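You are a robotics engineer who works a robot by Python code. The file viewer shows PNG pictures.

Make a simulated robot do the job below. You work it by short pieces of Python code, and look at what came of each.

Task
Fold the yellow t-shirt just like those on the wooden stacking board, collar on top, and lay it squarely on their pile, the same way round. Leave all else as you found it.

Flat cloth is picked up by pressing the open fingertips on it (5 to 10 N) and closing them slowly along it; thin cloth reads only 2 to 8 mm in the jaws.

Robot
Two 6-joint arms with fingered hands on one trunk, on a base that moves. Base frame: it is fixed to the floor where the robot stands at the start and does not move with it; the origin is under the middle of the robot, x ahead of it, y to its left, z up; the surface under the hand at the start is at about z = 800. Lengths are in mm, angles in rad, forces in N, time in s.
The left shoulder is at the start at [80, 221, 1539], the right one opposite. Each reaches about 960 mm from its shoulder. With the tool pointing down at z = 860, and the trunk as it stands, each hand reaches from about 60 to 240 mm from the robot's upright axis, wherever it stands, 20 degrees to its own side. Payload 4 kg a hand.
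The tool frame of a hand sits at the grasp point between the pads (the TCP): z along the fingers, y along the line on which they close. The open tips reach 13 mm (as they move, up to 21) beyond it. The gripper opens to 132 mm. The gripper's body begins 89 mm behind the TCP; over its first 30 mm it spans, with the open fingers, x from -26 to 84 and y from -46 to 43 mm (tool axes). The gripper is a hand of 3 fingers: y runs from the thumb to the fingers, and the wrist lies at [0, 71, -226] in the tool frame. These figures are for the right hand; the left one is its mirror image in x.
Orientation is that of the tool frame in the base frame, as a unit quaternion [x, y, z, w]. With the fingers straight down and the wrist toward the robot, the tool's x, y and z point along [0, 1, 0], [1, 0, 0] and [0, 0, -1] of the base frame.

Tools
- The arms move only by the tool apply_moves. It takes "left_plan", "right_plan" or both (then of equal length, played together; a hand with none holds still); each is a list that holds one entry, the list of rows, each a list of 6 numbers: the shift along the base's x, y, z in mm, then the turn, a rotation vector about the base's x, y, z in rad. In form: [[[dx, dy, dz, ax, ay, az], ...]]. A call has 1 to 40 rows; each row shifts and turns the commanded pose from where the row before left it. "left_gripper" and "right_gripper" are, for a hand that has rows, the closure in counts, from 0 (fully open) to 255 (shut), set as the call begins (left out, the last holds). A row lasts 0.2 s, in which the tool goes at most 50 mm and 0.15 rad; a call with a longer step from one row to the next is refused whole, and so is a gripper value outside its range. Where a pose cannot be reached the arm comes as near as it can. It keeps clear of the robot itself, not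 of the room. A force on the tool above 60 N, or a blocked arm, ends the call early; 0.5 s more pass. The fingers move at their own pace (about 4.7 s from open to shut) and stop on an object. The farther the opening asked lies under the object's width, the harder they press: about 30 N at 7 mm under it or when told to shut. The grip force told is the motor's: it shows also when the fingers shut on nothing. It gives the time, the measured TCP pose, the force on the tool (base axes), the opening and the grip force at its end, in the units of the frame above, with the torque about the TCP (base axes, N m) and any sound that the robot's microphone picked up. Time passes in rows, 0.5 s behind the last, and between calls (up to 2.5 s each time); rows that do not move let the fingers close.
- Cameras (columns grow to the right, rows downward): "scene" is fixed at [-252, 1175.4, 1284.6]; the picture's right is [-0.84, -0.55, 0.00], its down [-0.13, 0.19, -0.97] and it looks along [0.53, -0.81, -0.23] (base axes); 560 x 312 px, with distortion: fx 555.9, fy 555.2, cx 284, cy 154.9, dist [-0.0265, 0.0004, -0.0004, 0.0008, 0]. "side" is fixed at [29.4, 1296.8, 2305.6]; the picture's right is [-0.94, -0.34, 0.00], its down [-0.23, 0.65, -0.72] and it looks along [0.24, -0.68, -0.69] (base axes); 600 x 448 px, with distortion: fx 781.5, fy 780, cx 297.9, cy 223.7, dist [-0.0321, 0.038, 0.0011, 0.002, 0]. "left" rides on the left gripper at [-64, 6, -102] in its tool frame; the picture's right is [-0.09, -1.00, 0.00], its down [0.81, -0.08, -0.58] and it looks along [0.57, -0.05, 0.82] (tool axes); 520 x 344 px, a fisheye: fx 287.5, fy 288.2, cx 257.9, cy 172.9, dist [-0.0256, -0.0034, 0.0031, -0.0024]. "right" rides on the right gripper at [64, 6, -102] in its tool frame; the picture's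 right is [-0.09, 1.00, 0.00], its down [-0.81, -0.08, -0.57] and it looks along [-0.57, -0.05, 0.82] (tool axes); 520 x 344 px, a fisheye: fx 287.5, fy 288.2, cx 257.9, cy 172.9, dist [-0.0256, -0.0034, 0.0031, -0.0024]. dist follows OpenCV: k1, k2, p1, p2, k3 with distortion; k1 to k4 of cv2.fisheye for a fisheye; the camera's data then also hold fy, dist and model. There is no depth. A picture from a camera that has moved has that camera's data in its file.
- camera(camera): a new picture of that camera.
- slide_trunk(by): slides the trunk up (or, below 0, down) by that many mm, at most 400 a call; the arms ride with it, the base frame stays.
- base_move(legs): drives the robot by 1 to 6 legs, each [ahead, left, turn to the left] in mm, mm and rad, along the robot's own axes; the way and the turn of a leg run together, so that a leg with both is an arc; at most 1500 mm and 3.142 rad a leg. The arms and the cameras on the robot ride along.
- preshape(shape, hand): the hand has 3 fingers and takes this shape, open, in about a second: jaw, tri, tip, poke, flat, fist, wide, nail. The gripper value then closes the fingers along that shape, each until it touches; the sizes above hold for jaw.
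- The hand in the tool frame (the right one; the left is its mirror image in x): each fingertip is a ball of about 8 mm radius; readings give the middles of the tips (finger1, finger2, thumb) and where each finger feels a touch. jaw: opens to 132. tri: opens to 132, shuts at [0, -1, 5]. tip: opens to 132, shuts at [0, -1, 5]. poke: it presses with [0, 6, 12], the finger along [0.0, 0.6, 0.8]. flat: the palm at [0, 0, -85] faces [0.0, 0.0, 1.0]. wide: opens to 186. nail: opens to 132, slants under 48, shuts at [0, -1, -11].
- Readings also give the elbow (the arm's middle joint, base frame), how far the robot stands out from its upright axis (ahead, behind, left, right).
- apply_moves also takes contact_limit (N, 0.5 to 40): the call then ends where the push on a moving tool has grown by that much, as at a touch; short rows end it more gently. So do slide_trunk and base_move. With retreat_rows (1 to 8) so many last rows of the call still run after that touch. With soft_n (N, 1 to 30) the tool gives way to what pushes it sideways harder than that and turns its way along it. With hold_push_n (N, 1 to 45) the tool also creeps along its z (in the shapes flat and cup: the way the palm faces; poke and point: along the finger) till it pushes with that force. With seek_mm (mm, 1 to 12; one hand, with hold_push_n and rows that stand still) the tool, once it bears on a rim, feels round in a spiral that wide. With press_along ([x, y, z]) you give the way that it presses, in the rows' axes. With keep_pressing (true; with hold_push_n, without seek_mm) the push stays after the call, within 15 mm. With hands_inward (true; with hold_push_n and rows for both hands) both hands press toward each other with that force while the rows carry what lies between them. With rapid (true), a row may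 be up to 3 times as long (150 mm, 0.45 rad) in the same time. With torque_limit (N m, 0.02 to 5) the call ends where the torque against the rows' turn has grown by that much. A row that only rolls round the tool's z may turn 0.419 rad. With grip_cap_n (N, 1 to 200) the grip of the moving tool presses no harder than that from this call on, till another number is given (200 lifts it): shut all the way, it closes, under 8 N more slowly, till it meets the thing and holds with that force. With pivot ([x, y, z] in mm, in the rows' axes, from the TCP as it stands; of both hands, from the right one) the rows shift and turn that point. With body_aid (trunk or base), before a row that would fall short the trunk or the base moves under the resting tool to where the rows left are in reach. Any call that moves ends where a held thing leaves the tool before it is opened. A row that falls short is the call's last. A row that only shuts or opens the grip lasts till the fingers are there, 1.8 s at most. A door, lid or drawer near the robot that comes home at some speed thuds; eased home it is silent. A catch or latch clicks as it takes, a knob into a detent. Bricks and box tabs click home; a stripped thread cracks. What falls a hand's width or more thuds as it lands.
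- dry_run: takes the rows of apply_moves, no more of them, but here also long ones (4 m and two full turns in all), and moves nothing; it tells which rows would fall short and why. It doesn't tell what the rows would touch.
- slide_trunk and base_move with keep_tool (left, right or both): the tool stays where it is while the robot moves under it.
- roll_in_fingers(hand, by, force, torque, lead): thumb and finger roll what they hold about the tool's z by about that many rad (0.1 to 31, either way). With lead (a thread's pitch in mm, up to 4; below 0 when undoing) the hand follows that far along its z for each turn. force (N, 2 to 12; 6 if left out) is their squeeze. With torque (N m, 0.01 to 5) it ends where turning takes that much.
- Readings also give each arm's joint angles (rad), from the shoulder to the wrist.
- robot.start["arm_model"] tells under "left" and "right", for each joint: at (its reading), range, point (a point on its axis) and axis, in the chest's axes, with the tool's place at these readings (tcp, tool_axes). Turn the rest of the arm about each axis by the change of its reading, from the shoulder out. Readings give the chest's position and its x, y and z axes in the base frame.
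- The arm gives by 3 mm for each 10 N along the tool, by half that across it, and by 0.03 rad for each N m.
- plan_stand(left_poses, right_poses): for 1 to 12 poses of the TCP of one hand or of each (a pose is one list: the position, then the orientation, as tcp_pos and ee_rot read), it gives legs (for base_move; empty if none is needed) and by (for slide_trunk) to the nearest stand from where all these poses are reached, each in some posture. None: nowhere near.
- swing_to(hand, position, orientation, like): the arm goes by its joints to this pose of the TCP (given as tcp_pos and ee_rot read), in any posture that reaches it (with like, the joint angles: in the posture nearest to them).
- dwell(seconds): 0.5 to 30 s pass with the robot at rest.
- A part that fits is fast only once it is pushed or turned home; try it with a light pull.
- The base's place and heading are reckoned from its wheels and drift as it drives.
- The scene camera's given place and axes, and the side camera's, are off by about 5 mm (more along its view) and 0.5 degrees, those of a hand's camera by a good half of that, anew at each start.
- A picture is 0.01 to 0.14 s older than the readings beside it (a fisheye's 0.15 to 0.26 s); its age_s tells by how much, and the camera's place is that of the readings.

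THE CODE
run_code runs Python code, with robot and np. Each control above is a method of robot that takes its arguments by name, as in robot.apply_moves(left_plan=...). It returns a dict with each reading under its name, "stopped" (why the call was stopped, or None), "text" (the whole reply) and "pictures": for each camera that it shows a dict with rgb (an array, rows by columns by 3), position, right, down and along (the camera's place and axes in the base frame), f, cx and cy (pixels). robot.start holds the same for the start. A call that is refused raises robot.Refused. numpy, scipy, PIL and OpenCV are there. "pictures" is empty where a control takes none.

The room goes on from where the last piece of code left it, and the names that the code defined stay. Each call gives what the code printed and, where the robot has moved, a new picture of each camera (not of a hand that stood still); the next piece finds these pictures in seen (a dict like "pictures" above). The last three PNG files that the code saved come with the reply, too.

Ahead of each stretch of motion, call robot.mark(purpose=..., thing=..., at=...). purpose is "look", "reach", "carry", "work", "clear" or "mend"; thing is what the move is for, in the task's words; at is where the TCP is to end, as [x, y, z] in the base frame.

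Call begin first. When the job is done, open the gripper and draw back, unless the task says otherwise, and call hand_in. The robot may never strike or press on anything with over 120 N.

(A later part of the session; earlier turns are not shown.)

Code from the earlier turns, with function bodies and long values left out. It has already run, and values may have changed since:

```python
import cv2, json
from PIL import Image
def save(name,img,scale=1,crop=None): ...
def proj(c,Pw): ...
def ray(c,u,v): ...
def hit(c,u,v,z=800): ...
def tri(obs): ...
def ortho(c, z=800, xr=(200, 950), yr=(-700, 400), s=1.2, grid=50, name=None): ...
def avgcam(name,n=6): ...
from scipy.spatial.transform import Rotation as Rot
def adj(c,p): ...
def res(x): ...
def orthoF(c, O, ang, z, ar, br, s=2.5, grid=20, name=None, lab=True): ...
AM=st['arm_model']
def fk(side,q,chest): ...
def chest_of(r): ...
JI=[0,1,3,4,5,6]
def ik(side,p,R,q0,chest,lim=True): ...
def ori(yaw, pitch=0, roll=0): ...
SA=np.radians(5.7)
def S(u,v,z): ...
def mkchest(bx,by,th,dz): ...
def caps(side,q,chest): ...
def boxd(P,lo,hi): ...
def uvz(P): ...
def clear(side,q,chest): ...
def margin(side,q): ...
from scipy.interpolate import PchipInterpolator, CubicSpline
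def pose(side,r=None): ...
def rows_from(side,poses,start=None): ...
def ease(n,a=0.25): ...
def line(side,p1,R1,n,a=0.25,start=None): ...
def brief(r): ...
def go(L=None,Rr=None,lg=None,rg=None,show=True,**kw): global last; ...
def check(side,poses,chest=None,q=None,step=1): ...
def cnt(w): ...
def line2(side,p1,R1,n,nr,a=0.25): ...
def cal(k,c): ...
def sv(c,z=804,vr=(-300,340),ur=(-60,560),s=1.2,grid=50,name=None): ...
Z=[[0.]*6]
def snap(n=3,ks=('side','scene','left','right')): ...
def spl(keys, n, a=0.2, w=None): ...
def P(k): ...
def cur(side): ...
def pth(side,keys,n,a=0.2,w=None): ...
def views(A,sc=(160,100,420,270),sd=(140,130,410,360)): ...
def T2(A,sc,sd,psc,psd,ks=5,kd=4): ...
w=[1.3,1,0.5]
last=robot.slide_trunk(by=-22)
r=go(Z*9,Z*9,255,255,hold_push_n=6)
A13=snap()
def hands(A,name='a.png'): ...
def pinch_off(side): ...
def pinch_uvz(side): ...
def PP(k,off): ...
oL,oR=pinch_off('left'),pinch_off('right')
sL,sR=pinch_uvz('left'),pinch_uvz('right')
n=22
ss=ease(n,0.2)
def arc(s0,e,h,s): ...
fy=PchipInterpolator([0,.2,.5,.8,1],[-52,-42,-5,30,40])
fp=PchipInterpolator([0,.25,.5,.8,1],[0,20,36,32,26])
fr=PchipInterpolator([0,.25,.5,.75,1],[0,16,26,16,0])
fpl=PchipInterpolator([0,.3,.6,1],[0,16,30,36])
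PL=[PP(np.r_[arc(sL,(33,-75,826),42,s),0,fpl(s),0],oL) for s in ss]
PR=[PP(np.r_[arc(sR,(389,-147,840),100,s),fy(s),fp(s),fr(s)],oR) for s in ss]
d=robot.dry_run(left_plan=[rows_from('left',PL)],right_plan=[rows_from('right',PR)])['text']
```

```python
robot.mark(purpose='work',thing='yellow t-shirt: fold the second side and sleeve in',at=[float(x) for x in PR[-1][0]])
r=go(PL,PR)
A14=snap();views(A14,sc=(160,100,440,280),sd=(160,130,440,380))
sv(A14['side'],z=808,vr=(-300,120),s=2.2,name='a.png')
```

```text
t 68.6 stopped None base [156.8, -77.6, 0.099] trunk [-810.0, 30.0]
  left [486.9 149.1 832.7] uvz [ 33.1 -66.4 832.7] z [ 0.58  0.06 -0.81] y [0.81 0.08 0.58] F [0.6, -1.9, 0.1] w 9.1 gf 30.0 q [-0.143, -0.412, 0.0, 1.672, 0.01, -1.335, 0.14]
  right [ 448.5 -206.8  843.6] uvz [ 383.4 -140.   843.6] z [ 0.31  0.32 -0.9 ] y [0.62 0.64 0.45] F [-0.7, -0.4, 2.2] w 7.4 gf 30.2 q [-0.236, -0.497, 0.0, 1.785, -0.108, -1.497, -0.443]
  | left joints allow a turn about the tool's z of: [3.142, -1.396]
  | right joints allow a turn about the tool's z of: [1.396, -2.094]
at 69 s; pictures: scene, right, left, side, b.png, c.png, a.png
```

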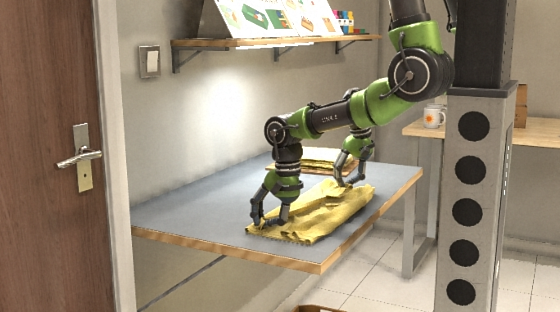

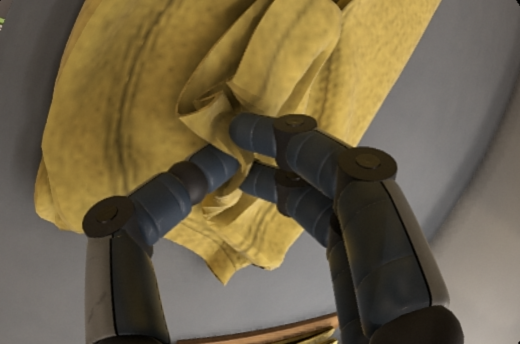

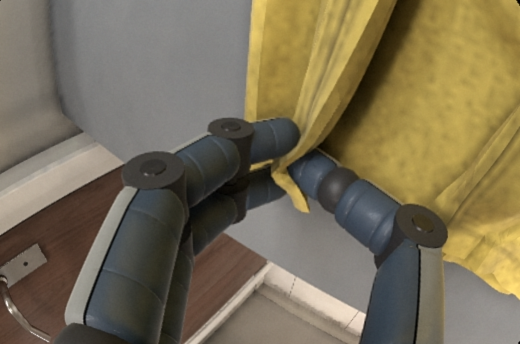

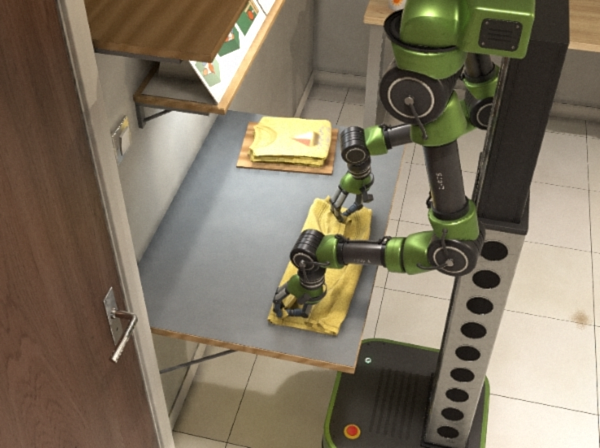

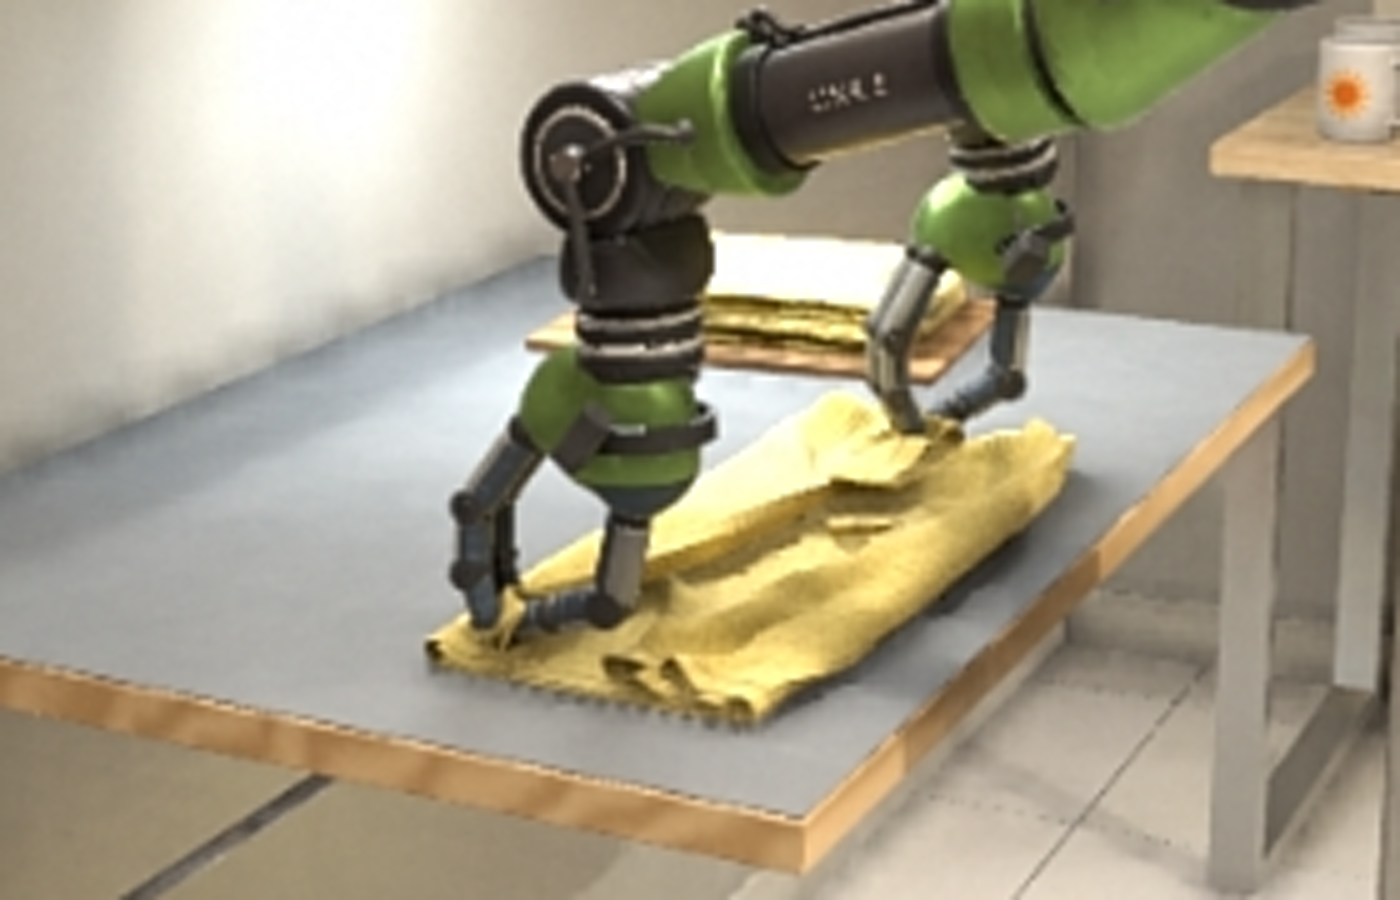

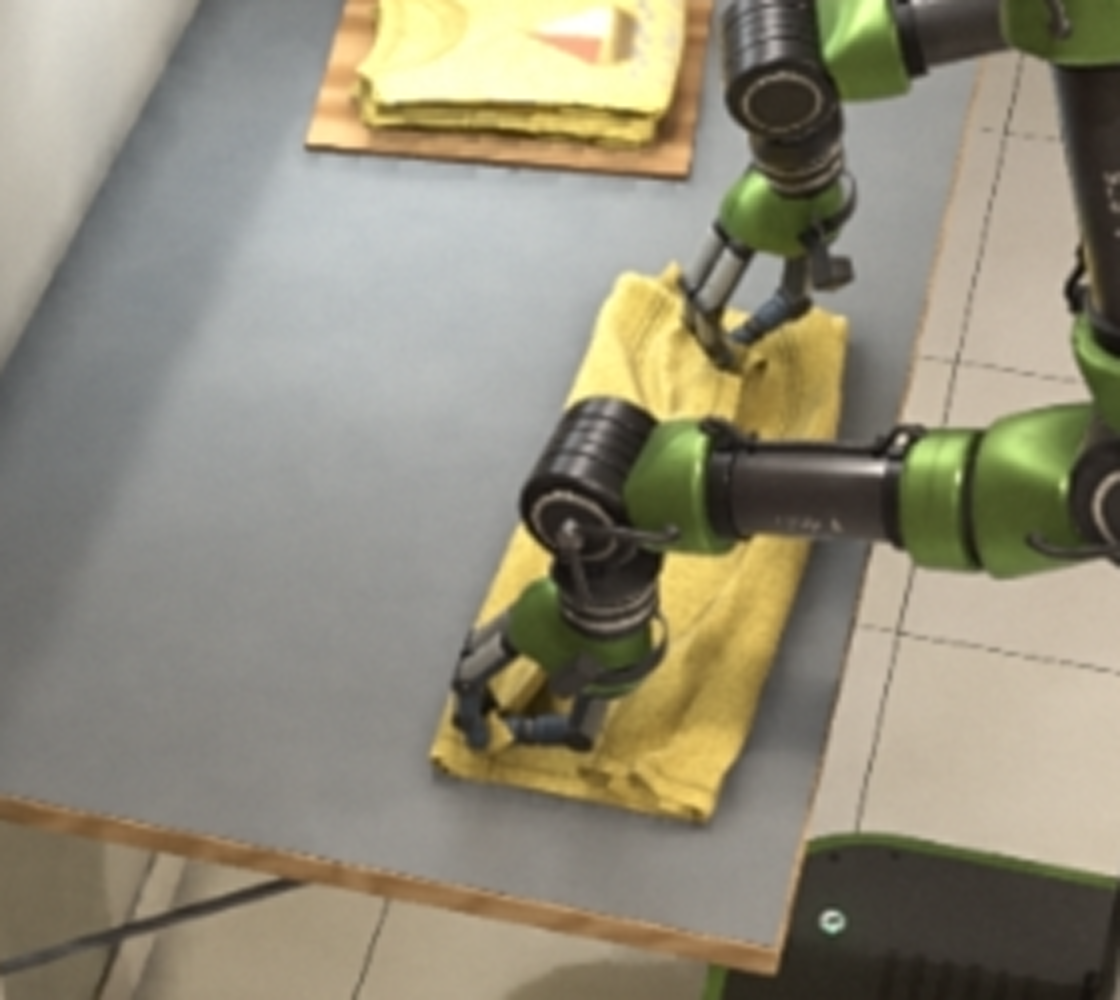

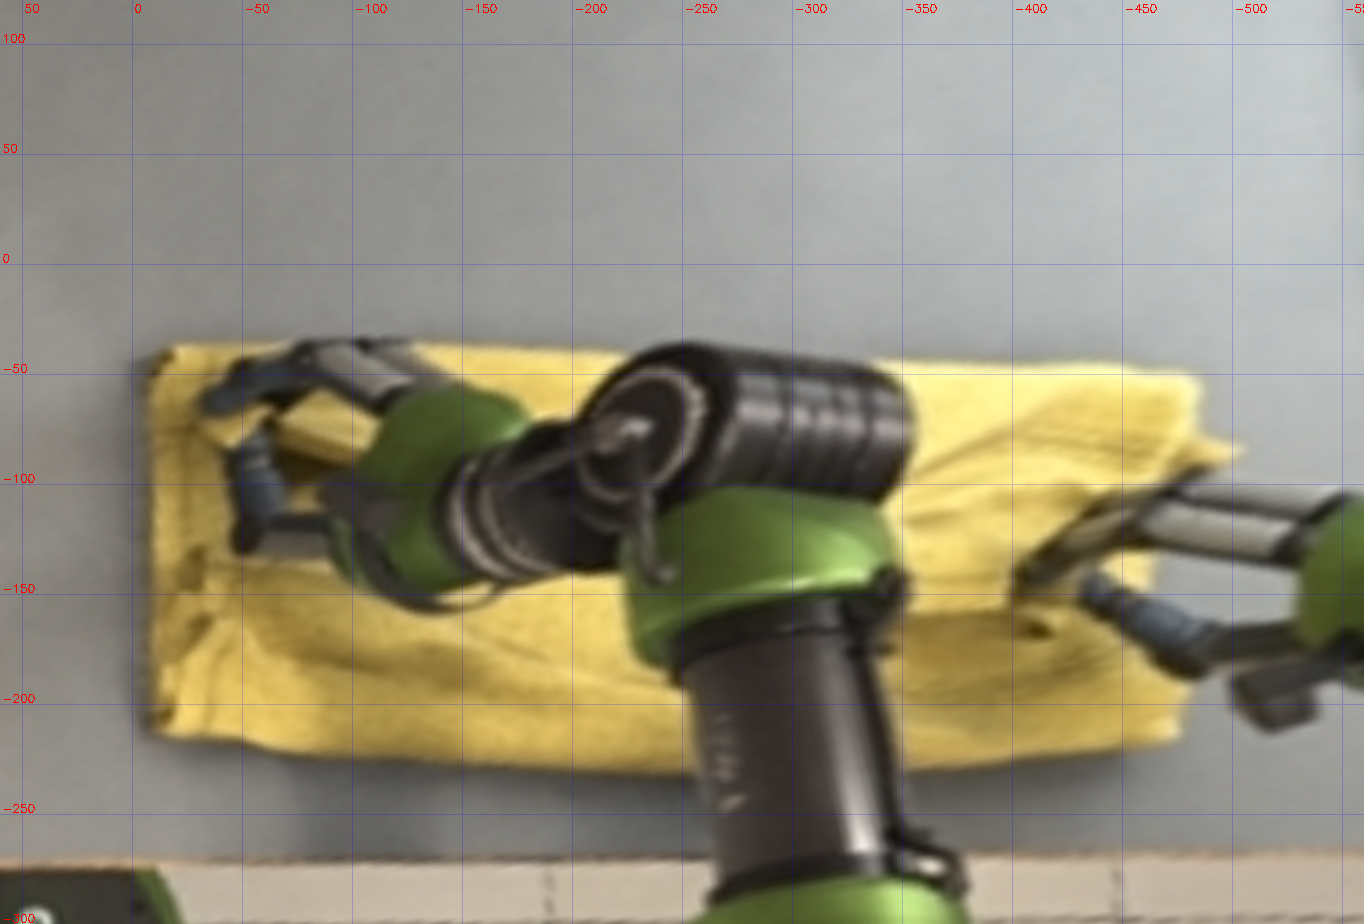

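```python
robot.mark(purpose='clear',thing='yellow t-shirt: let go of the second side',at=[float(x) for x in S(385,-165,905)])
w=[1,1,1.3]
PL=pth('left',[(33,-72,839,0,36,0),(33,-95,852,0,34,0),(40,-120,895,8,24,0)],12,w=w,a=0.15)
PR=pth('right',[(385,-144,849,40,26,0),(393,-158,860,40,26,0),(390,-165,905,42,22,0)],12,w=w,a=0.15)
check('left',PL);check('right',PR)
r=go(PL,PR,cnt(46),cnt(46))
A15=snap();views(A15,sc=(200,130,420,270),sd=(220,160,420,360))
sv(A15['side'],z=812,vr=(-280,20),s=2.3,name='a.png')
```

```text
left margin 0.28 j4 row11 clear 279 row11 err 0.0 row10
right margin 0.28 j4 row11 clear 244 row11 err 0.0 row7
t 72.2 stopped None base [156.8, -77.6, 0.099] trunk [-810.0, 30.0]
  left [434.9 137.7 894.3] uvz [  39.2 -119.3  894.3] z [ 0.4   0.1  -0.91] y [0.89 0.21 0.41] F [0.3, -0.8, -0.7] w 46.3 gf 0.1 q [-0.199, -0.487, 0.0, 1.937, 0.089, -1.71, 0.335]
  right [ 424.4 -216.2  905.3] uvz [ 390.4 -164.9  905.3] z [ 0.25  0.28 -0.93] y [0.62 0.68 0.38] F [-0.2, -0.1, 1.4] w 46.1 gf 0.0 q [-0.265, -0.572, 0.0, 2.019, -0.136, -1.726, -0.469]
  | left joints allow a turn about the tool's z of: [3.491, -2.443]
  | right joints allow a turn about the tool's z of: [1.396, -2.094]
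at 72 s; pictures: scene, right, left, side, b.png, c.png, a.png
```

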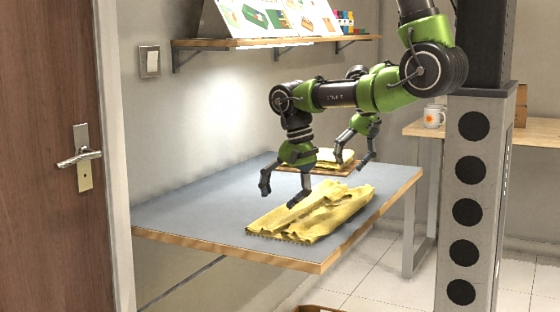

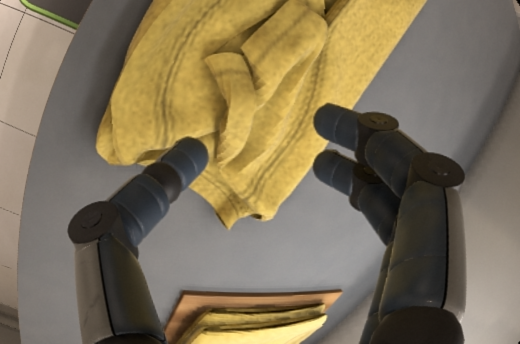

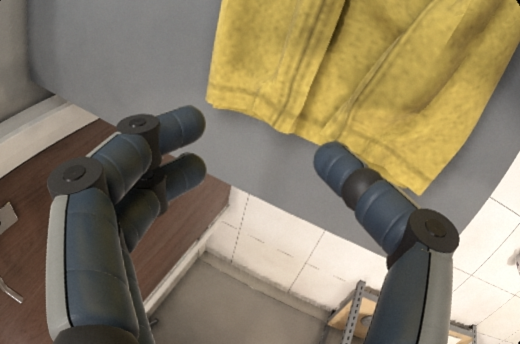

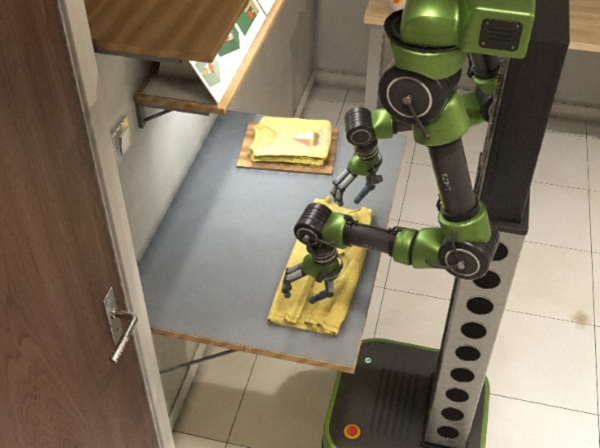

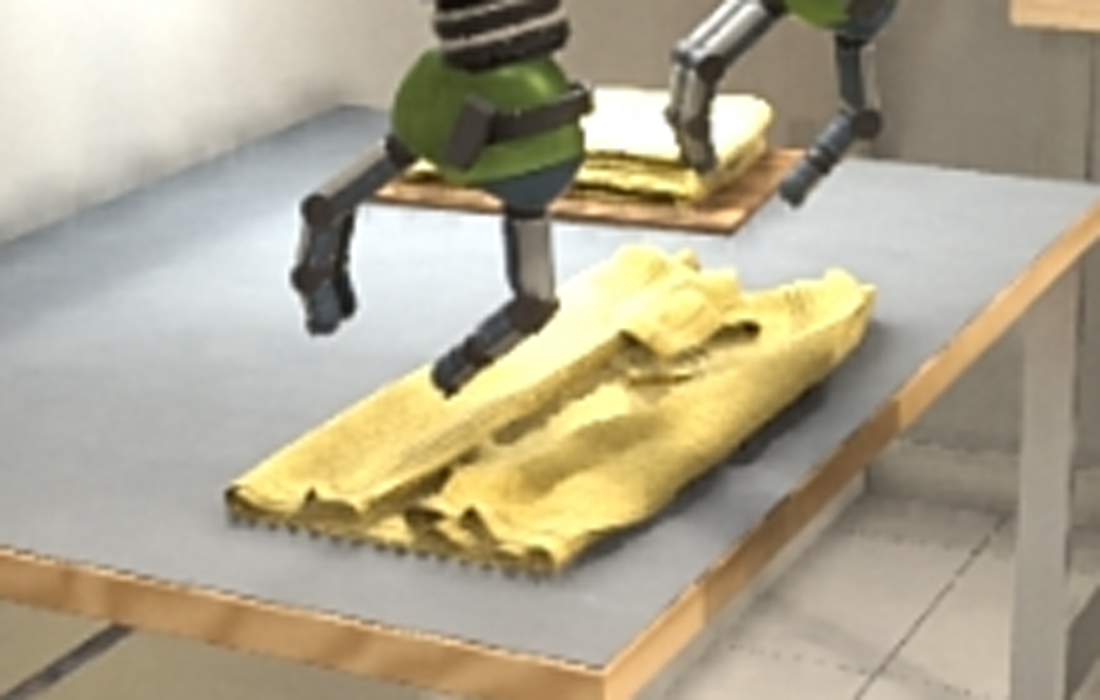

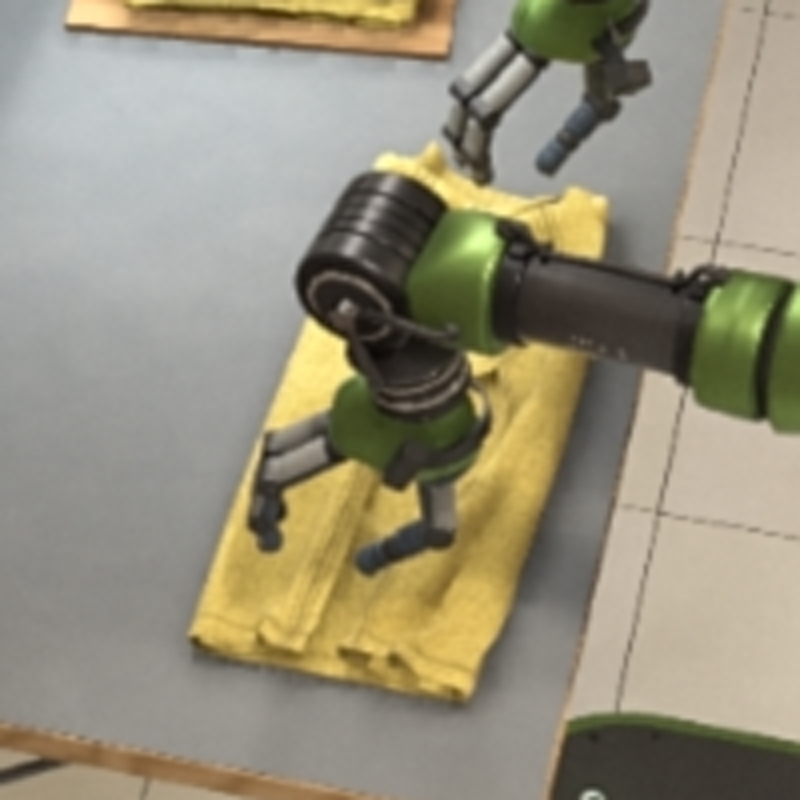

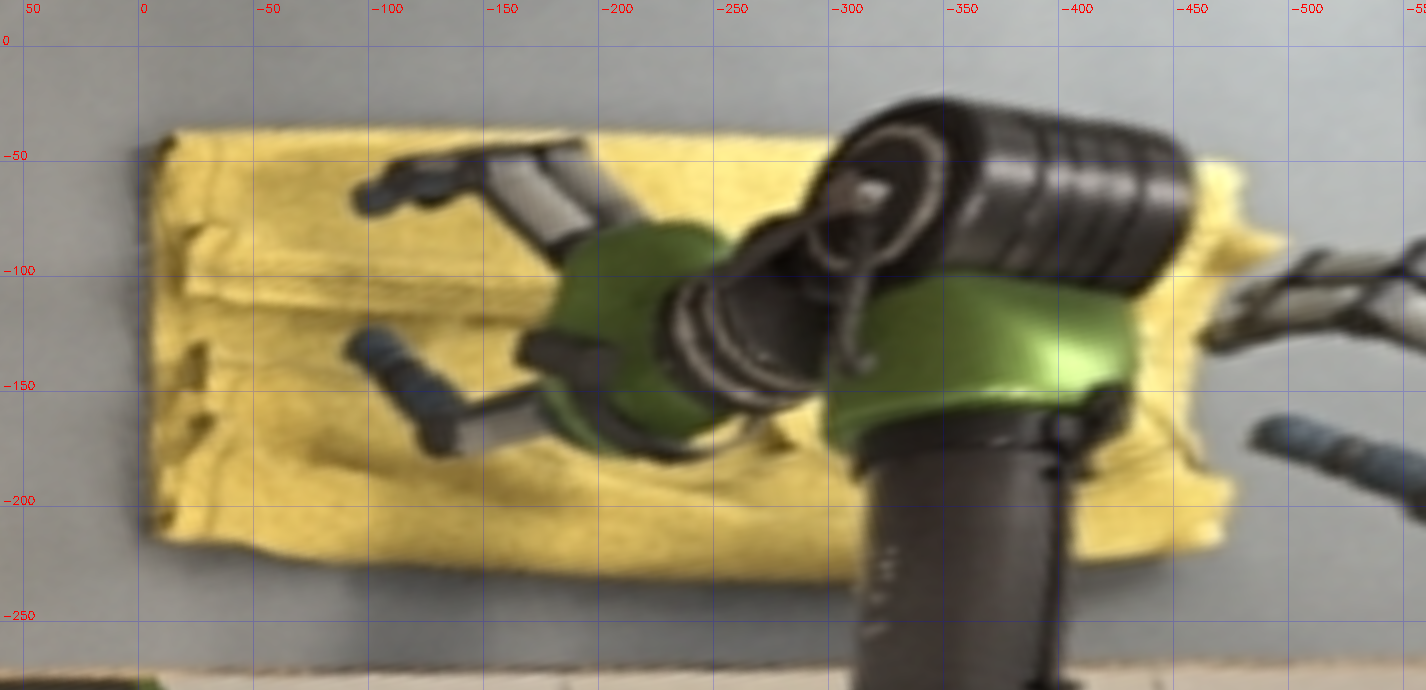

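```python
save('a.png',A15['right']['rgb'],4,(70,0,440,250))
save('b.png',A15['scene']['rgb'],11,(240,170,380,250))
def stereo(c1,c2,ur,vr,zr=(800,862),s=1.5,win=15):
    best=None
    for z in np.arange(zr[0],zr[1],2.):
        ims=[]
        for c in(c1,c2):
            g=sv(c,z=z,vr=vr,ur=ur,s=s,grid=0).astype(np.float32).mean(2)
            g=cv2.GaussianBlur(g,(0,0),1.5);g=g-cv2.GaussianBlur(g,(0,0),8);ims.append(g)
        a,b=ims;f=lambda x:cv2.GaussianBlur(x,(0,0),win)
        n=f(a*b)/np.sqrt(f(a*a)*f(b*b)+1e-3)
        if best is None:best=n;bz=np.full(n.shape,z)
        else:m=n>best;best[m]=n[m];bz[m]=z
    return bz,best
ims=[sv(A15['right'],z=z,vr=(-260,-10),ur=(260,520),s=2.6,grid=20) for z in(820,838)]
Image.fromarray(np.hstack(ims)).save('c.png')
for nm,a,b in[('tip',(757,326),(230,55)),('S2',(623,333),(322,8)),('neck',(690,250),(232,228)),('far sh',(640,246),(265,215)),('near sh',(875,290),(100,152))]:
    p,e=tri([(A15['scene'],200+a[0]/5-.4,130+a[1]/5-.4),(A15['right'],*b)]);print(nm,uvz(p).round(),e)
```

```text
tip [ 358. -176.  823.] [array([-1.4, -0.5]), array([-6.3, -2. ])]
S2 [ 290. -132.  827.] [array([1.6, 1.1]), array([6.7, 3. ])]
neck [477. -92. 827.] [array([0., 0.]), array([0.1, 0.1])]
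far sh [453. -71. 831.] [array([0.6, 0.5]), array([2.4, 1.3])]
near sh [ 454. -218.  823.] [array([-0.,  0.]), array([-0.,  0.])]
at 72 s; pictures: a.png, b.png, c.png
```

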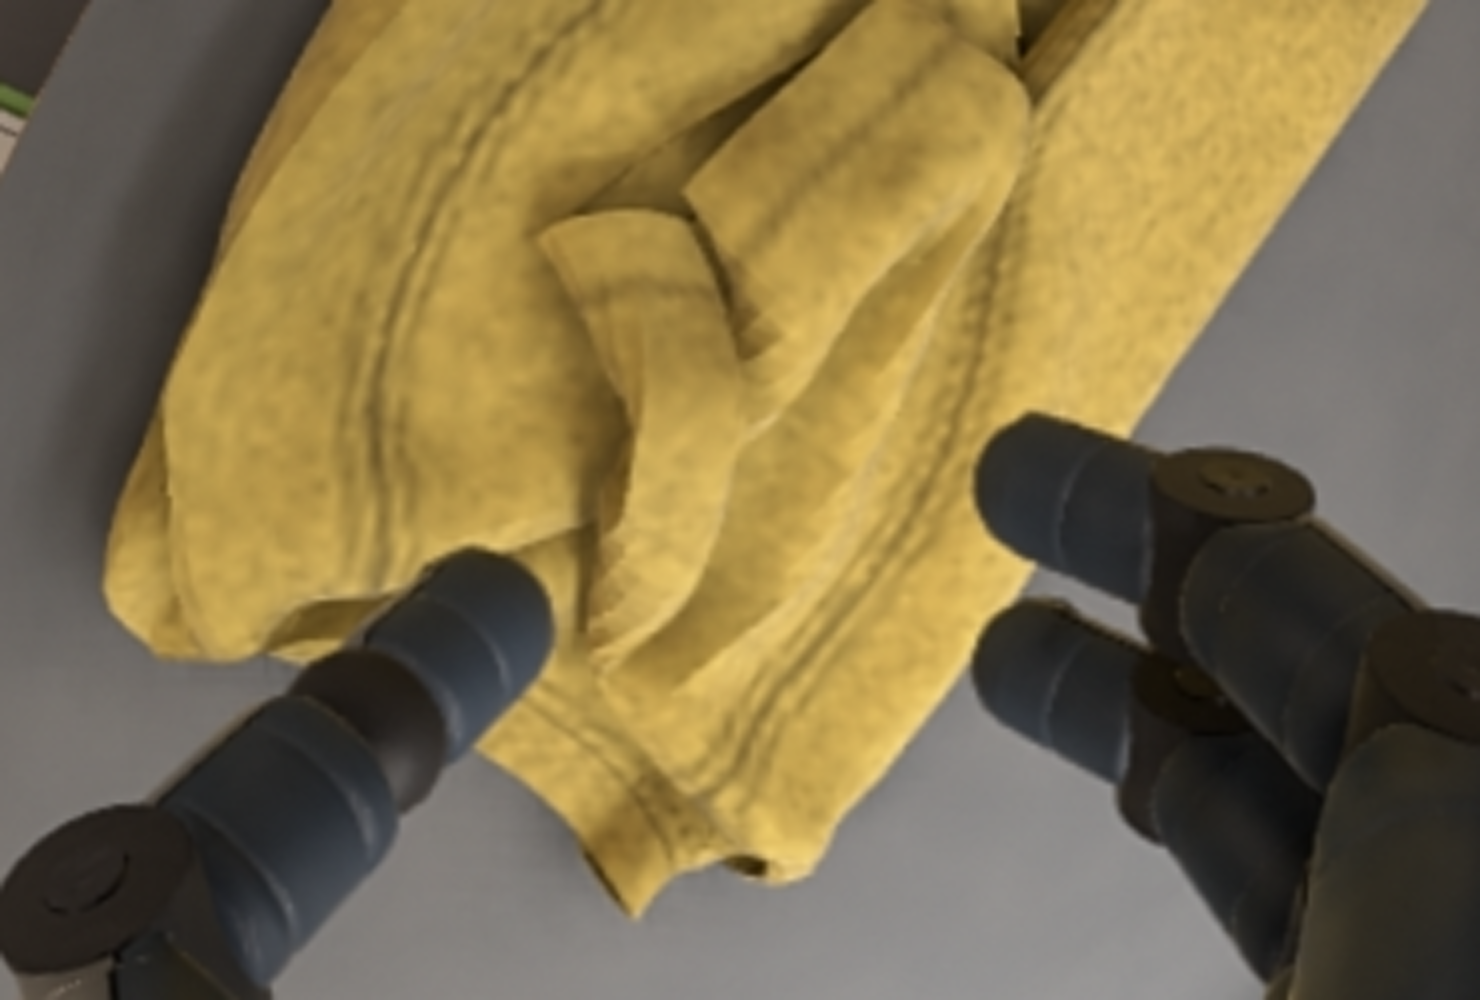

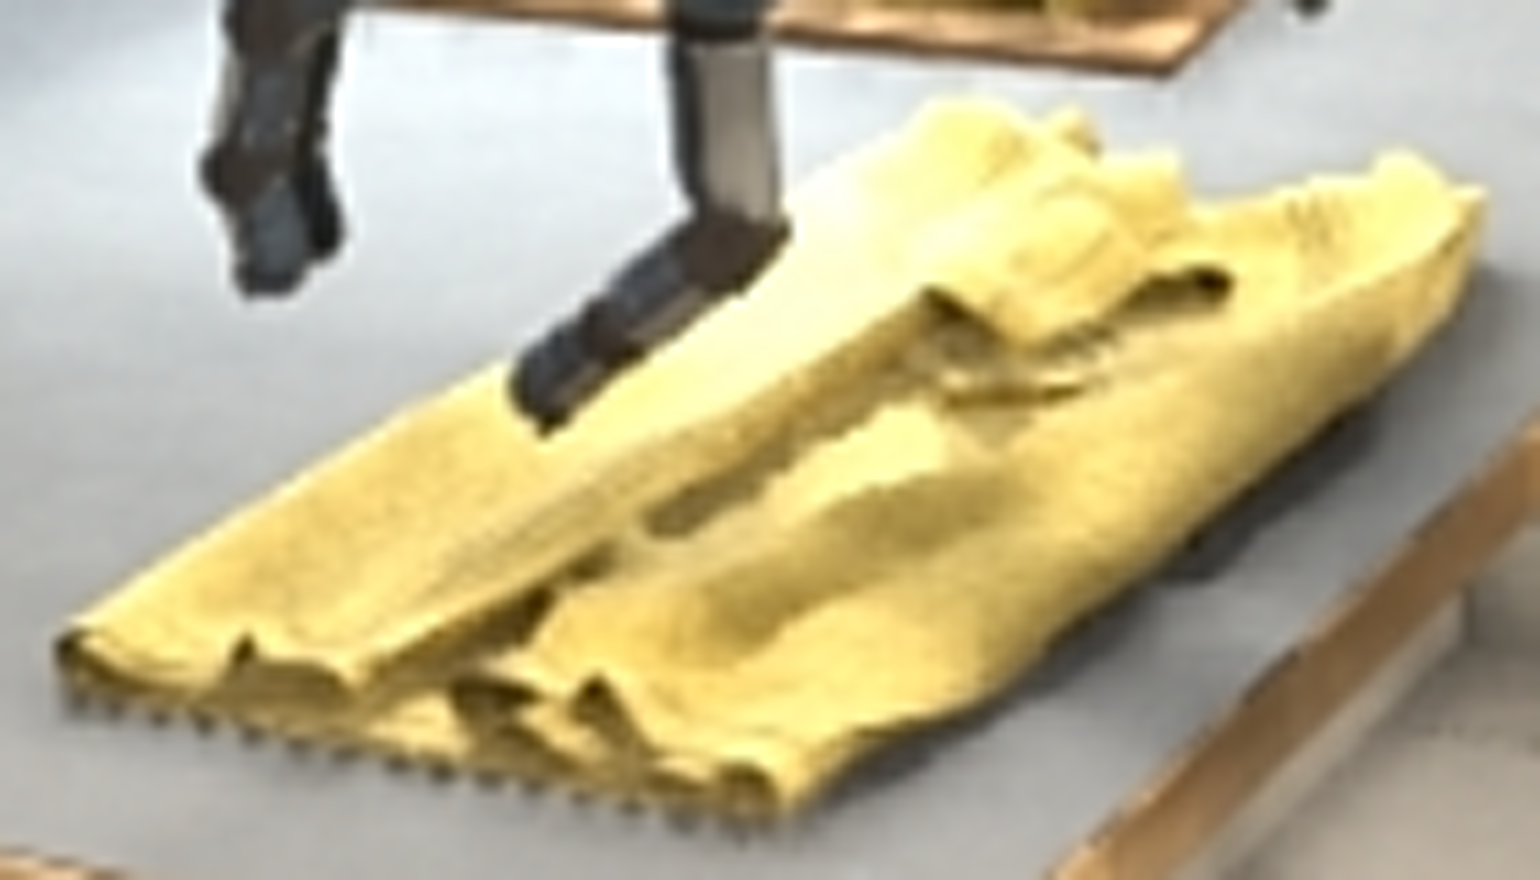

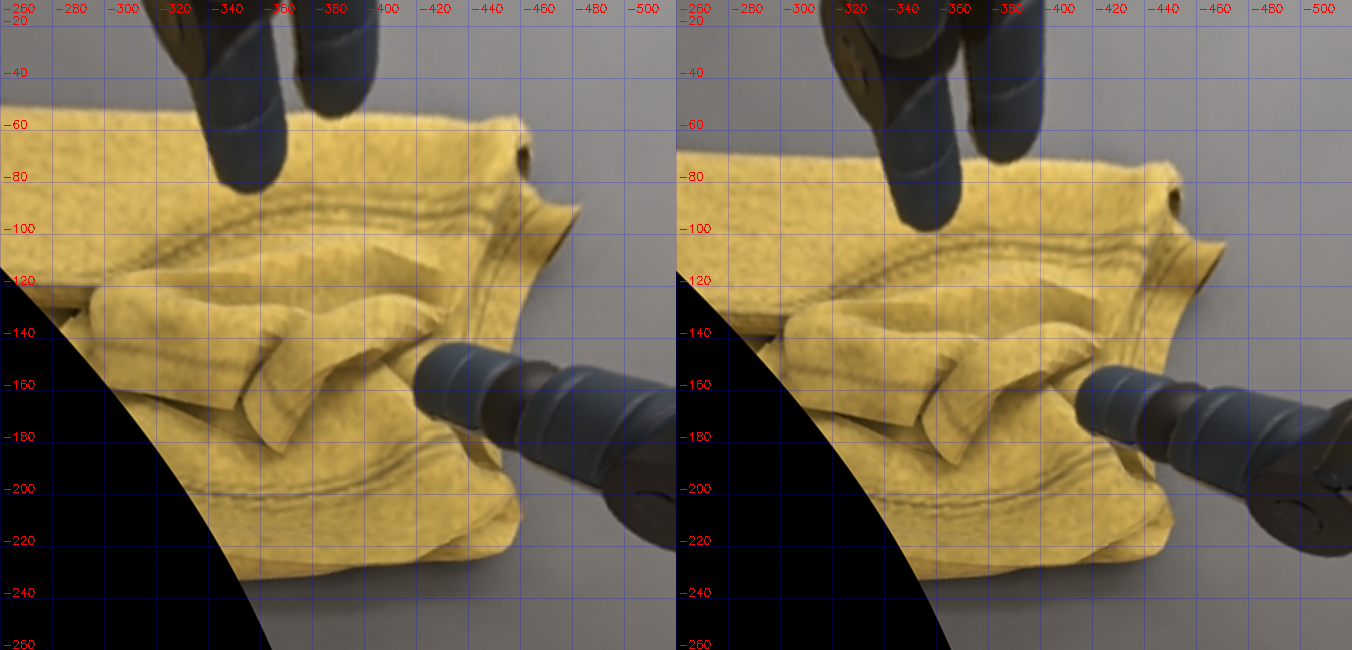

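```python
def torso_clear(side,q,chest):
    C,r=caps(side,q,chest);cp,cR=chest;Lc=(C-cp)@cR;Lc[:,2]=C[:,2]
    col=(boxd(Lc[3:],(-240,-115,0),(-55,115,1800))-r[3:]).min()
    chs=(boxd(Lc[7:],(-100,-170,cp[2]-70),(110,170,cp[2]+250))-r[7:]).min()
    return min(col,chs)
def pair_clear(qL,qR,chest):
    A,ra=caps('left',qL,chest);B,rb=caps('right',qR,chest)
    return (np.linalg.norm(A[:,None]-B[None],axis=-1)-ra[:,None]-rb[None]).min()
# fast damped least squares IK
def fkJ(side,q,chest):
    m=AM[side];R=np.eye(3);t=np.zeros(3);ps=[];ax=[]
    for i in JI:
        p=np.array(m['point'][i]);a=np.array(m['axis'][i]);a=a/np.linalg.norm(a)
        ps.append(R@p+t);ax.append(R@a)
        th=q[i]-m['at'][i];K=np.array([[0,-a[2],a[1]],[a[2],0,-a[0]],[-a[1],a[0],0]]);Ri=np.eye(3)+np.sin(th)*K+(1-np.cos(th))*K@K
        t=R@(p-Ri@p)+t;R=R@Ri
    tcp=R@np.array(m['tcp'])+t;cp,cR=chest;ax=np.array(ax);ps=np.array(ps)
    J=np.vstack([cR@np.cross(ax,tcp-ps).T,200*cR@ax.T])
    return cp+cR@tcp,cR@R@np.array(m['tool_axes']).T,J
def ikf(side,p,R,q0,chest,it=25):
    q=np.array(q0,float)
    for i in range(it):
        a,Ra,J=fkJ(side,q,chest);e=np.r_[p-a,200*cv2.Rodrigues(R@Ra.T)[0].ravel()]
        if np.linalg.norm(e)<0.3:break
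        dq=J.T@np.linalg.solve(J@J.T+100*np.eye(6),e);m=np.abs(dq).max()
        q[JI]+=dq*min(1,0.4/m);q[3]=max(q[3],0.22)
    return q,np.linalg.norm(e)
def seed(side,p,R,chest):
    cp,cR=chest;w=cR.T@(p+R@np.array([0,71,-226])-cp)-np.array([74,221 if side=='left' else -221,0])
    yaw=np.arctan2(w[1],w[0]);y=cR.T@R[:,1];rel=(np.arctan2(y[1],y[0])-yaw+np.pi)%(2*np.pi)-np.pi
    s=1 if side=='left' else -1
    return np.array([s*yaw,0,0,1.4,0,-1.3,s*rel*0.9])
def evalpath(KL,KR,chest,verbose=False,q0=None):
    out=[];qL=qR=None
    if q0 is not None:qL,qR=q0
    for kl,kr in zip(KL,KR):
        a=P(kl) if not isinstance(kl[0],np.ndarray) else kl;b=P(kr) if not isinstance(kr[0],np.ndarray) else kr
        if qL is None:qL=seed('left',*a,chest);qR=seed('right',*b,chest)
        qL,eL=ikf('left',*a,qL,chest);qR,eR=ikf('right',*b,qR,chest)
        row=(max(eL,eR),min(margin('left',qL)[0],margin('right',qR)[0]),pair_clear(qL,qR,chest),min(torso_clear('left',qL,chest),torso_clear('right',qR,chest)),min(clear('left',qL,chest),clear('right',qR,chest)),min(abs(qL[5]),abs(qR[5])))
        out.append(row)
        if verbose:print(np.round(row,2),qL.round(2),qR.round(2))
        elif row[0]>5 or row[1]<-0.3:break
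    o=np.array(out);return np.r_[o[:,0].max(),o[:,1:].min(0)]
print(evalpath([cur('left')],[cur('right')],chest_of(last),True),last['left_joint angles'],last['right_joint angles'])
def foldkeys(v,yaw,roll):
    return [(u,v,z,yaw,p,roll) for u,z,p in[(442,813,0),(425,880,10),(370,970,25),(250,1010,35),(130,965,35),(45,860,30)]]
import itertools,time
t0=time.time();res_=[]
KL=foldkeys(-203,-90,4);KR=foldkeys(-72,-90,-4)
for ub,vb,h,dz in itertools.product((300,360,420,480),(-380,-440,-500),(15,35,55),(40,-40,-120)):
    b=S(ub,vb,0);ch=mkchest(b[0],b[1],SA+np.radians(h),dz)
    o=evalpath(KL,KR,ch)
    if o[0]<2: res_.append((min(o[1]*200,o[2]+15,o[3]),ub,vb,h,dz,o.round(2)))
for x in sorted(res_,key=lambda x:-x[0])[:12]:print(x)
print(time.time()-t0)
```

```text
[1.7000e-01 2.8000e-01 2.2015e+02 6.8270e+01 2.4373e+02 1.7100e+00] [-0.2  -0.48  0.    1.93  0.09 -1.71  0.34] [-0.26 -0.56  0.    2.01 -0.14 -1.73 -0.48]
[1.74789102e-01 2.77227032e-01 2.20147088e+02 6.82684418e+01
 2.43732628e+02 1.71483425e+00] [-0.199, -0.487, 0.0, 1.937, 0.089, -1.71, 0.335] [-0.265, -0.572, 0.0, 2.019, -0.136, -1.726, -0.469]
(np.float64(-12.79332270914719), 360, -380, 55, 40, array([ 2.4000e-01,  4.0000e-02, -1.9290e+01, -1.2790e+01,  1.0954e+02,
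        1.1300e+00]))
(np.float64(-14.39161712785679), 420, -380, 35, -40, array([ 2.2000e-01,  1.0000e-02, -2.9390e+01, -1.1970e+01,  1.0957e+02,
        1.1200e+00]))
(np.float64(-24.920135614862062), 360, -380, 55, -40, array([ 2.0000e-02,  3.0000e-02, -3.9920e+01, -1.4260e+01,  1.0954e+02,
        1.3900e+00]))
(np.float64(-27.9684310914362), 420, -440, 35, -40, array([ 2.4000e-01,  3.0000e-02, -4.2970e+01, -7.5700e+00,  1.0959e+02,
        1.0000e+00]))
(np.float64(-28.068953567940454), 360, -380, 15, -40, array([ 2.5000e-01, -1.0000e-01, -4.3070e+01, -2.5760e+01,  1.0959e+02,
        1.0400e+00]))
(np.float64(-31.604465579880614), 480, -380, 35, -120, array([  0.23,  -0.16,  -6.02,  49.62, 109.54,   1.19]))
(np.float64(-37.63940749599702), 480, -500, 55, -40, array([ 2.7000e-01,  7.0000e-02, -5.2640e+01, -3.7200e+00,  1.0958e+02,
        1.0600e+00]))
(np.float64(-40.54785450338359), 360, -380, 35, 40, array([  0.13,   0.15, -29.  , -40.55, 109.54,   0.94]))
(np.float64(-42.58561239216125), 420, -440, 55, 40, array([  0.26,   0.21, -46.85, -42.59, 109.54,   0.98]))
(np.float64(-43.901302497876756), 420, -380, 35, -120, array([  0.21,  -0.22, -47.6 , -17.99, 109.6 ,   1.37]))
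(np.float64(-45.7268737155234), 480, -440, 55, -40, array([ 2.8000e-01,  7.0000e-02, -4.0870e+01, -4.5730e+01,  1.0958e+02,
        1.1600e+00]))
(np.float64(-47.67745511284346), 360, -380, 55, -120, array([  0.27,  -0.2 , -62.68, -10.16, 109.54,   1.63]))
1.952430248260498
at 72 s; pictures: none, as the robot has not moved
```

```python
def foldkeys(v,yaw,lean,pe=25):
    # lean>0: the hand leans toward +v (fingers point to -v); pitch: fingers point to +u
    s=1 if yaw<0 else -1
    return [(u,v,z,yaw,s*p*pe/25,-s*lean*l) for u,z,p,l in[(442,813,0,0.4),(425,880,5,0.8),(370,970,12,1),(250,1010,20,1),(130,965,25,1),(45,860,25,1)]]
t0=time.time();res_=[]
for far,yl,yr in itertools.product(('right','left'),(90,-90),(90,-90)):
    best=[]
    for ln in(12,30):
        KL=foldkeys(-203,yl,-ln) if far=='right' else foldkeys(-72,yl,8)
        KR=foldkeys(-72,yr,8) if far=='right' else foldkeys(-203,yr,-ln)
        hs=(0,20,40) if far=='right' else (0,-20,-40)
        for ub,vb,h,dz in itertools.product((120,200,280,360,440),(-415,-480,-540),hs,(40,-40,-120)):
            b=S(ub,vb,0);ch=mkchest(b[0],b[1],SA+np.radians(h),dz)
            o=evalpath(KL,KR,ch)
            if o[0]<2: best.append((round(float(min(o[1]*200,o[2]+15,o[3])),1),ln,ub,vb,h,dz,o.round(2).tolist()))
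    print(far,yl,yr)
    for x in sorted(best,key=lambda x:-x[0])[:4]:print('  ',x)
print(time.time()-t0)
```

```text
right 90 90
   (-61.1, 30, 120, -480, 20, -40, [0.3, -0.31, -74.54, 47.31, 104.4, 0.44])
   (-61.3, 12, 280, -540, 0, -120, [0.13, -0.31, -63.98, 104.82, 104.41, 1.07])
   (-61.3, 30, 280, -540, 0, -120, [0.14, -0.31, -54.37, 105.57, 104.41, 0.93])
   (-62.8, 12, 360, -540, 40, -40, [0.29, -0.31, -35.47, 70.78, 104.41, 1.01])
right 90 -90
   (24.1, 30, 360, -540, 40, -40, [0.26, 0.12, 12.54, 51.45, 91.31, 0.9])
   (20.0, 12, 280, -540, 20, -40, [0.22, 0.1, 6.56, 83.77, 91.31, 0.86])
   (20.0, 30, 280, -540, 20, -40, [0.28, 0.1, 5.95, 58.83, 91.31, 0.74])
   (19.0, 12, 360, -540, 40, -40, [0.28, 0.1, 6.45, 51.45, 91.31, 1.01])
right -90 90
   (-63.2, 30, 280, -540, 0, -120, [0.29, -0.31, -78.21, 97.98, 104.41, 1.87])
   (-63.5, 12, 200, -415, 0, -120, [0.24, -0.32, -63.87, 72.23, 145.88, 1.79])
   (-63.7, 12, 280, -415, 40, -40, [0.27, -0.32, -69.02, -42.72, 104.42, 1.52])
   (-63.7, 30, 280, -415, 40, -40, [0.27, -0.32, -58.75, -42.72, 104.42, 1.52])
right -90 -90
   (-22.8, 30, 440, -480, 40, -40, [0.24, 0.07, -37.77, 1.74, 91.3, 0.94])
   (-23.9, 12, 440, -415, 40, -40, [0.12, 0.02, -33.66, -23.86, 91.29, 1.11])
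   (-23.9, 30, 440, -415, 40, -40, [0.29, 0.17, -20.25, -23.86, 91.29, 0.95])
   (-31.5, 30, 440, -415, 40, -120, [0.25, -0.03, -46.51, -31.3, 91.3, 1.18])
left 90 90
   (-60.2, 30, 360, -540, 0, -40, [0.26, -0.3, -46.29, 102.91, 104.37, 1.11])
   (-60.5, 12, 360, -415, -40, 40, [0.23, -0.3, -69.99, -56.6, 104.37, 0.84])
   (-60.5, 30, 120, -540, -40, -120, [0.23, -0.22, -75.48, 51.12, 104.37, 1.1])
   (-61.0, 12, 200, -480, -20, 40, [0.18, -0.31, -52.6, 69.82, 104.38, 0.64])
left 90 -90
   (-0.6, 30, 120, -540, -40, 40, [0.29, 0.23, -15.6, 58.82, 104.38, 0.6])
   (-5.3, 30, 120, -480, -40, 40, [0.1, 0.17, -20.28, 4.76, 104.38, 0.6])
   (-5.3, 30, 120, -540, -20, -40, [0.28, 0.22, -20.33, 51.62, 104.38, 0.71])
   (-6.7, 12, 120, -540, -20, -40, [0.19, 0.22, -21.69, 81.31, 104.38, 0.71])
left -90 90
   (-60.3, 12, 200, -540, -40, -40, [0.25, -0.3, -58.77, 101.26, 93.3, 1.47])
   (-60.3, 12, 280, -415, 0, -120, [0.15, -0.3, -41.34, 117.06, 137.36, 2.01])
   (-60.3, 30, 200, -540, -40, -40, [0.26, -0.3, -19.04, 103.09, 93.3, 1.38])
   (-61.0, 30, 280, -415, 0, -120, [0.15, -0.31, -18.08, 108.01, 137.36, 1.99])
left -90 -90
   (-52.6, 30, 200, -415, -40, 40, [0.3, -0.16, -44.45, -52.61, 91.18, 0.77])
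   (-58.7, 12, 360, -415, 0, -40, [0.25, -0.29, -73.68, 73.92, 91.19, 0.93])
   (-60.3, 12, 200, -540, -40, -40, [0.28, -0.3, -33.36, 108.13, 93.3, 1.53])
   (-60.3, 12, 280, -415, 0, -40, [0.04, -0.3, -33.55, 20.86, 93.3, 1.14])
25.367578268051147
at 72 s; pictures: none, as the robot has not moved
```

```python
KLf=foldkeys(-203,90,-16);KRf=foldkeys(-72,-90,8)
KLf+=[(50,-200,890,110,-10,8),(60,-195,870,140,0,0),(65,-190,814,165,0,0),(75,-190,900,160,0,-15)]
KRf+=[(50,-65,890,-70,15,-4),(60,-60,870,-35,5,0),(65,-60,814,0,0,0),(75,-60,900,-5,8,15)]
t0=time.time();best=[]
for ub,vb,h,dz in itertools.product((240,280,320,360),(-500,-540,-580),(15,25,35,45),(0,-40,-80,-120)):
    b=S(ub,vb,0);ch=mkchest(b[0],b[1],SA+np.radians(h),dz)
    o=evalpath(KLf,KRf,ch)
    if o[0]<2: best.append((round(float(min(o[1]*200,o[2]+25,o[3])),1),ub,vb,h,dz,o.round(2).tolist()))
best=sorted(best,key=lambda x:-x[0])
for x in best[:10]:print('  ',x)
_,ub,vb,h,dz,_=best[0];b=S(ub,vb,0);evalpath(KLf,KRf,mkchest(b[0],b[1],SA+np.radians(h),dz),True)
print(time.time()-t0)
```

```text
(20.1, 320, -500, 35, 0, [0.26, 0.17, -4.85, 28.38, 91.33, 0.7])
   (20.1, 320, -500, 35, -40, [0.29, 0.1, -4.85, 23.63, 91.33, 0.81])
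   (20.1, 360, -540, 45, -40, [0.26, 0.11, -4.85, 44.29, 91.31, 0.84])
   (19.7, 360, -580, 45, -40, [0.22, 0.1, -4.85, 82.85, 91.31, 0.81])
   (19.4, 320, -540, 35, -40, [0.28, 0.1, -4.86, 63.09, 91.31, 0.81])
   (18.7, 320, -540, 45, 0, [0.28, 0.17, -6.27, 51.79, 91.33, 0.69])
   (17.9, 280, -540, 35, 0, [0.19, 0.1, -7.06, 72.22, 91.32, 0.65])
   (12.6, 360, -500, 45, 0, [0.29, 0.12, -4.85, 12.56, 91.34, 0.75])
   (12.5, 280, -500, 35, 0, [0.28, 0.06, -10.92, 32.74, 91.35, 0.66])
   (11.2, 320, -500, 45, 0, [0.2, 0.19, -10.71, 11.2, 91.37, 0.71])
[  0.26   0.46   9.72  42.63 195.18   0.8 ] [-1.31  0.23  0.    1.01  0.66 -0.8   1.87] [ 0.85 -0.27  0.    1.57  0.66 -1.55  1.25]
[  0.25   0.35  17.3   28.38 137.36   0.89] [-1.28  0.05  0.    1.41  0.63 -0.89  1.89] [ 0.7  -0.31  0.    1.81  0.6  -1.66  1.52]
[ 0.    0.24 37.01 42.26 93.43  1.11] [-1.11 -0.11  0.    1.8   0.76 -1.11  1.79] [ 0.39 -0.28  0.    2.06  0.52 -1.77  1.94]
[3.0000e-02 2.2000e-01 3.5870e+01 1.0239e+02 9.1330e+01 1.4800e+00] [-0.66 -0.2   0.    1.96  1.04 -1.48  1.51] [-0.06 -0.08  0.    2.    0.37 -1.78  2.37]
[2.0000e-02 2.0000e-01 3.4220e+01 1.0010e+02 1.4889e+02 1.6100e+00] [-0.24 -0.13  0.    1.72  1.15 -1.8   1.18] [-0.31  0.17  0.    1.57  0.27 -1.61  2.54]
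[2.3000e-01 1.7000e-01 3.4120e+01 1.2859e+02 2.1477e+02 1.1700e+00] [-0.02  0.05  0.    1.21  1.01 -1.84  0.78] [-0.41  0.44  0.    0.87  0.28 -1.17  2.52]
[  0.     0.35  -4.85 121.38 204.21   1.29] [-0.2   0.02  0.    1.46  0.87 -1.65  1.57] [-0.38  0.28  0.    1.21  0.4  -1.29  2.16]
[1.1000e-01 5.2000e-01 2.6490e+01 9.8740e+01 1.7552e+02 1.1100e+00] [-0.37 -0.15  0.    1.63  0.62 -1.11  2.03] [-0.29  0.25  0.    1.17  0.61 -1.49  1.44]
[4.0000e-02 2.8000e-01 2.9980e+01 1.0066e+02 1.7494e+02 7.0000e-01] [-0.46 -0.14  0.    1.46  0.41 -0.7   2.5 ] [-0.28  0.51  0.    0.58  0.52 -1.58  0.76]
[  0.     0.25  22.18 102.24 139.7    0.8 ] [-0.66 -0.25  0.    1.79  0.   -0.8   2.75] [-0.23  0.11  0.    1.43  0.6  -1.69  0.89]
4.801202297210693
at 72 s; pictures: none, as the robot has not moved
```

```python
for ub,vb,h in[(320,-500,35),(310,-490,35),(310,-500,38),(300,-495,35)]:
    b=S(ub,vb,0);print(ub,vb,h,evalpath(KLf,KRf,mkchest(b[0],b[1],SA+np.radians(h),18)).round(2))
def leg_to(ub,vb,h):
    b=S(ub,vb,0);x,y,th=last['robot x, y, heading'];dth=SA+np.radians(h)-th
    d=Rot.from_euler('z',-(th+dth/2)).apply([b[0]-x,b[1]-y,0])/np.sinc(dth/2/np.pi)
    return [float(d[0]),float(d[1]),float(dth)]
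lg=leg_to(308,-495,36);print(lg)
robot.mark(purpose='reach',thing='yellow t-shirt: stand for smoothing and halving the strip',at=[float(x) for x in S(350,-205,860)])
last=robot.base_move(legs=[lg]);brief(last)
A16=snap();views(A16,sc=(200,130,420,270),sd=(220,160,420,360))
sv(A16['side'],z=812,vr=(-280,20),s=2.3,name='a.png')
```

```text
320 -500 35 [ 3.170e+00 -8.000e-02 -4.860e+00  3.195e+01  9.133e+01  6.500e-01]
310 -490 35 [ 0.29  0.2  -4.85 23.81 91.34  0.64]
310 -500 38 [ 0.26  0.23 -4.85 27.83 91.35  0.64]
300 -495 35 [ 0.26  0.15 -4.85 30.27 91.34  0.62]
[-100.8276942788691, -55.064582580372374, 0.6288022980816355]
t 74.5 stopped None base [84.7, -167.1, 0.715] trunk [-809.0, 31.0]
  left [191.9 168.6 893.7] uvz [ -15.6 -358.   893.7] z [ 0.27  0.31 -0.91] y [0.6  0.69 0.41] F [0.1, -0.8, -0.5] w 46.3 gf 0.0 q [-0.201, -0.487, 0.0, 1.937, 0.089, -1.709, 0.337]
  right [ 387.5 -126.   905.1] uvz [ 296.9 -192.6  905.1] z [ 0.04  0.38 -0.93] y [0.12 0.92 0.38] F [-0.2, -0.6, 1.6] w 46.1 gf 0.1 q [-0.265, -0.572, 0.0, 2.019, -0.136, -1.726, -0.469]
at 74 s; pictures: scene, right, left, side, b.png, c.png, a.png
```

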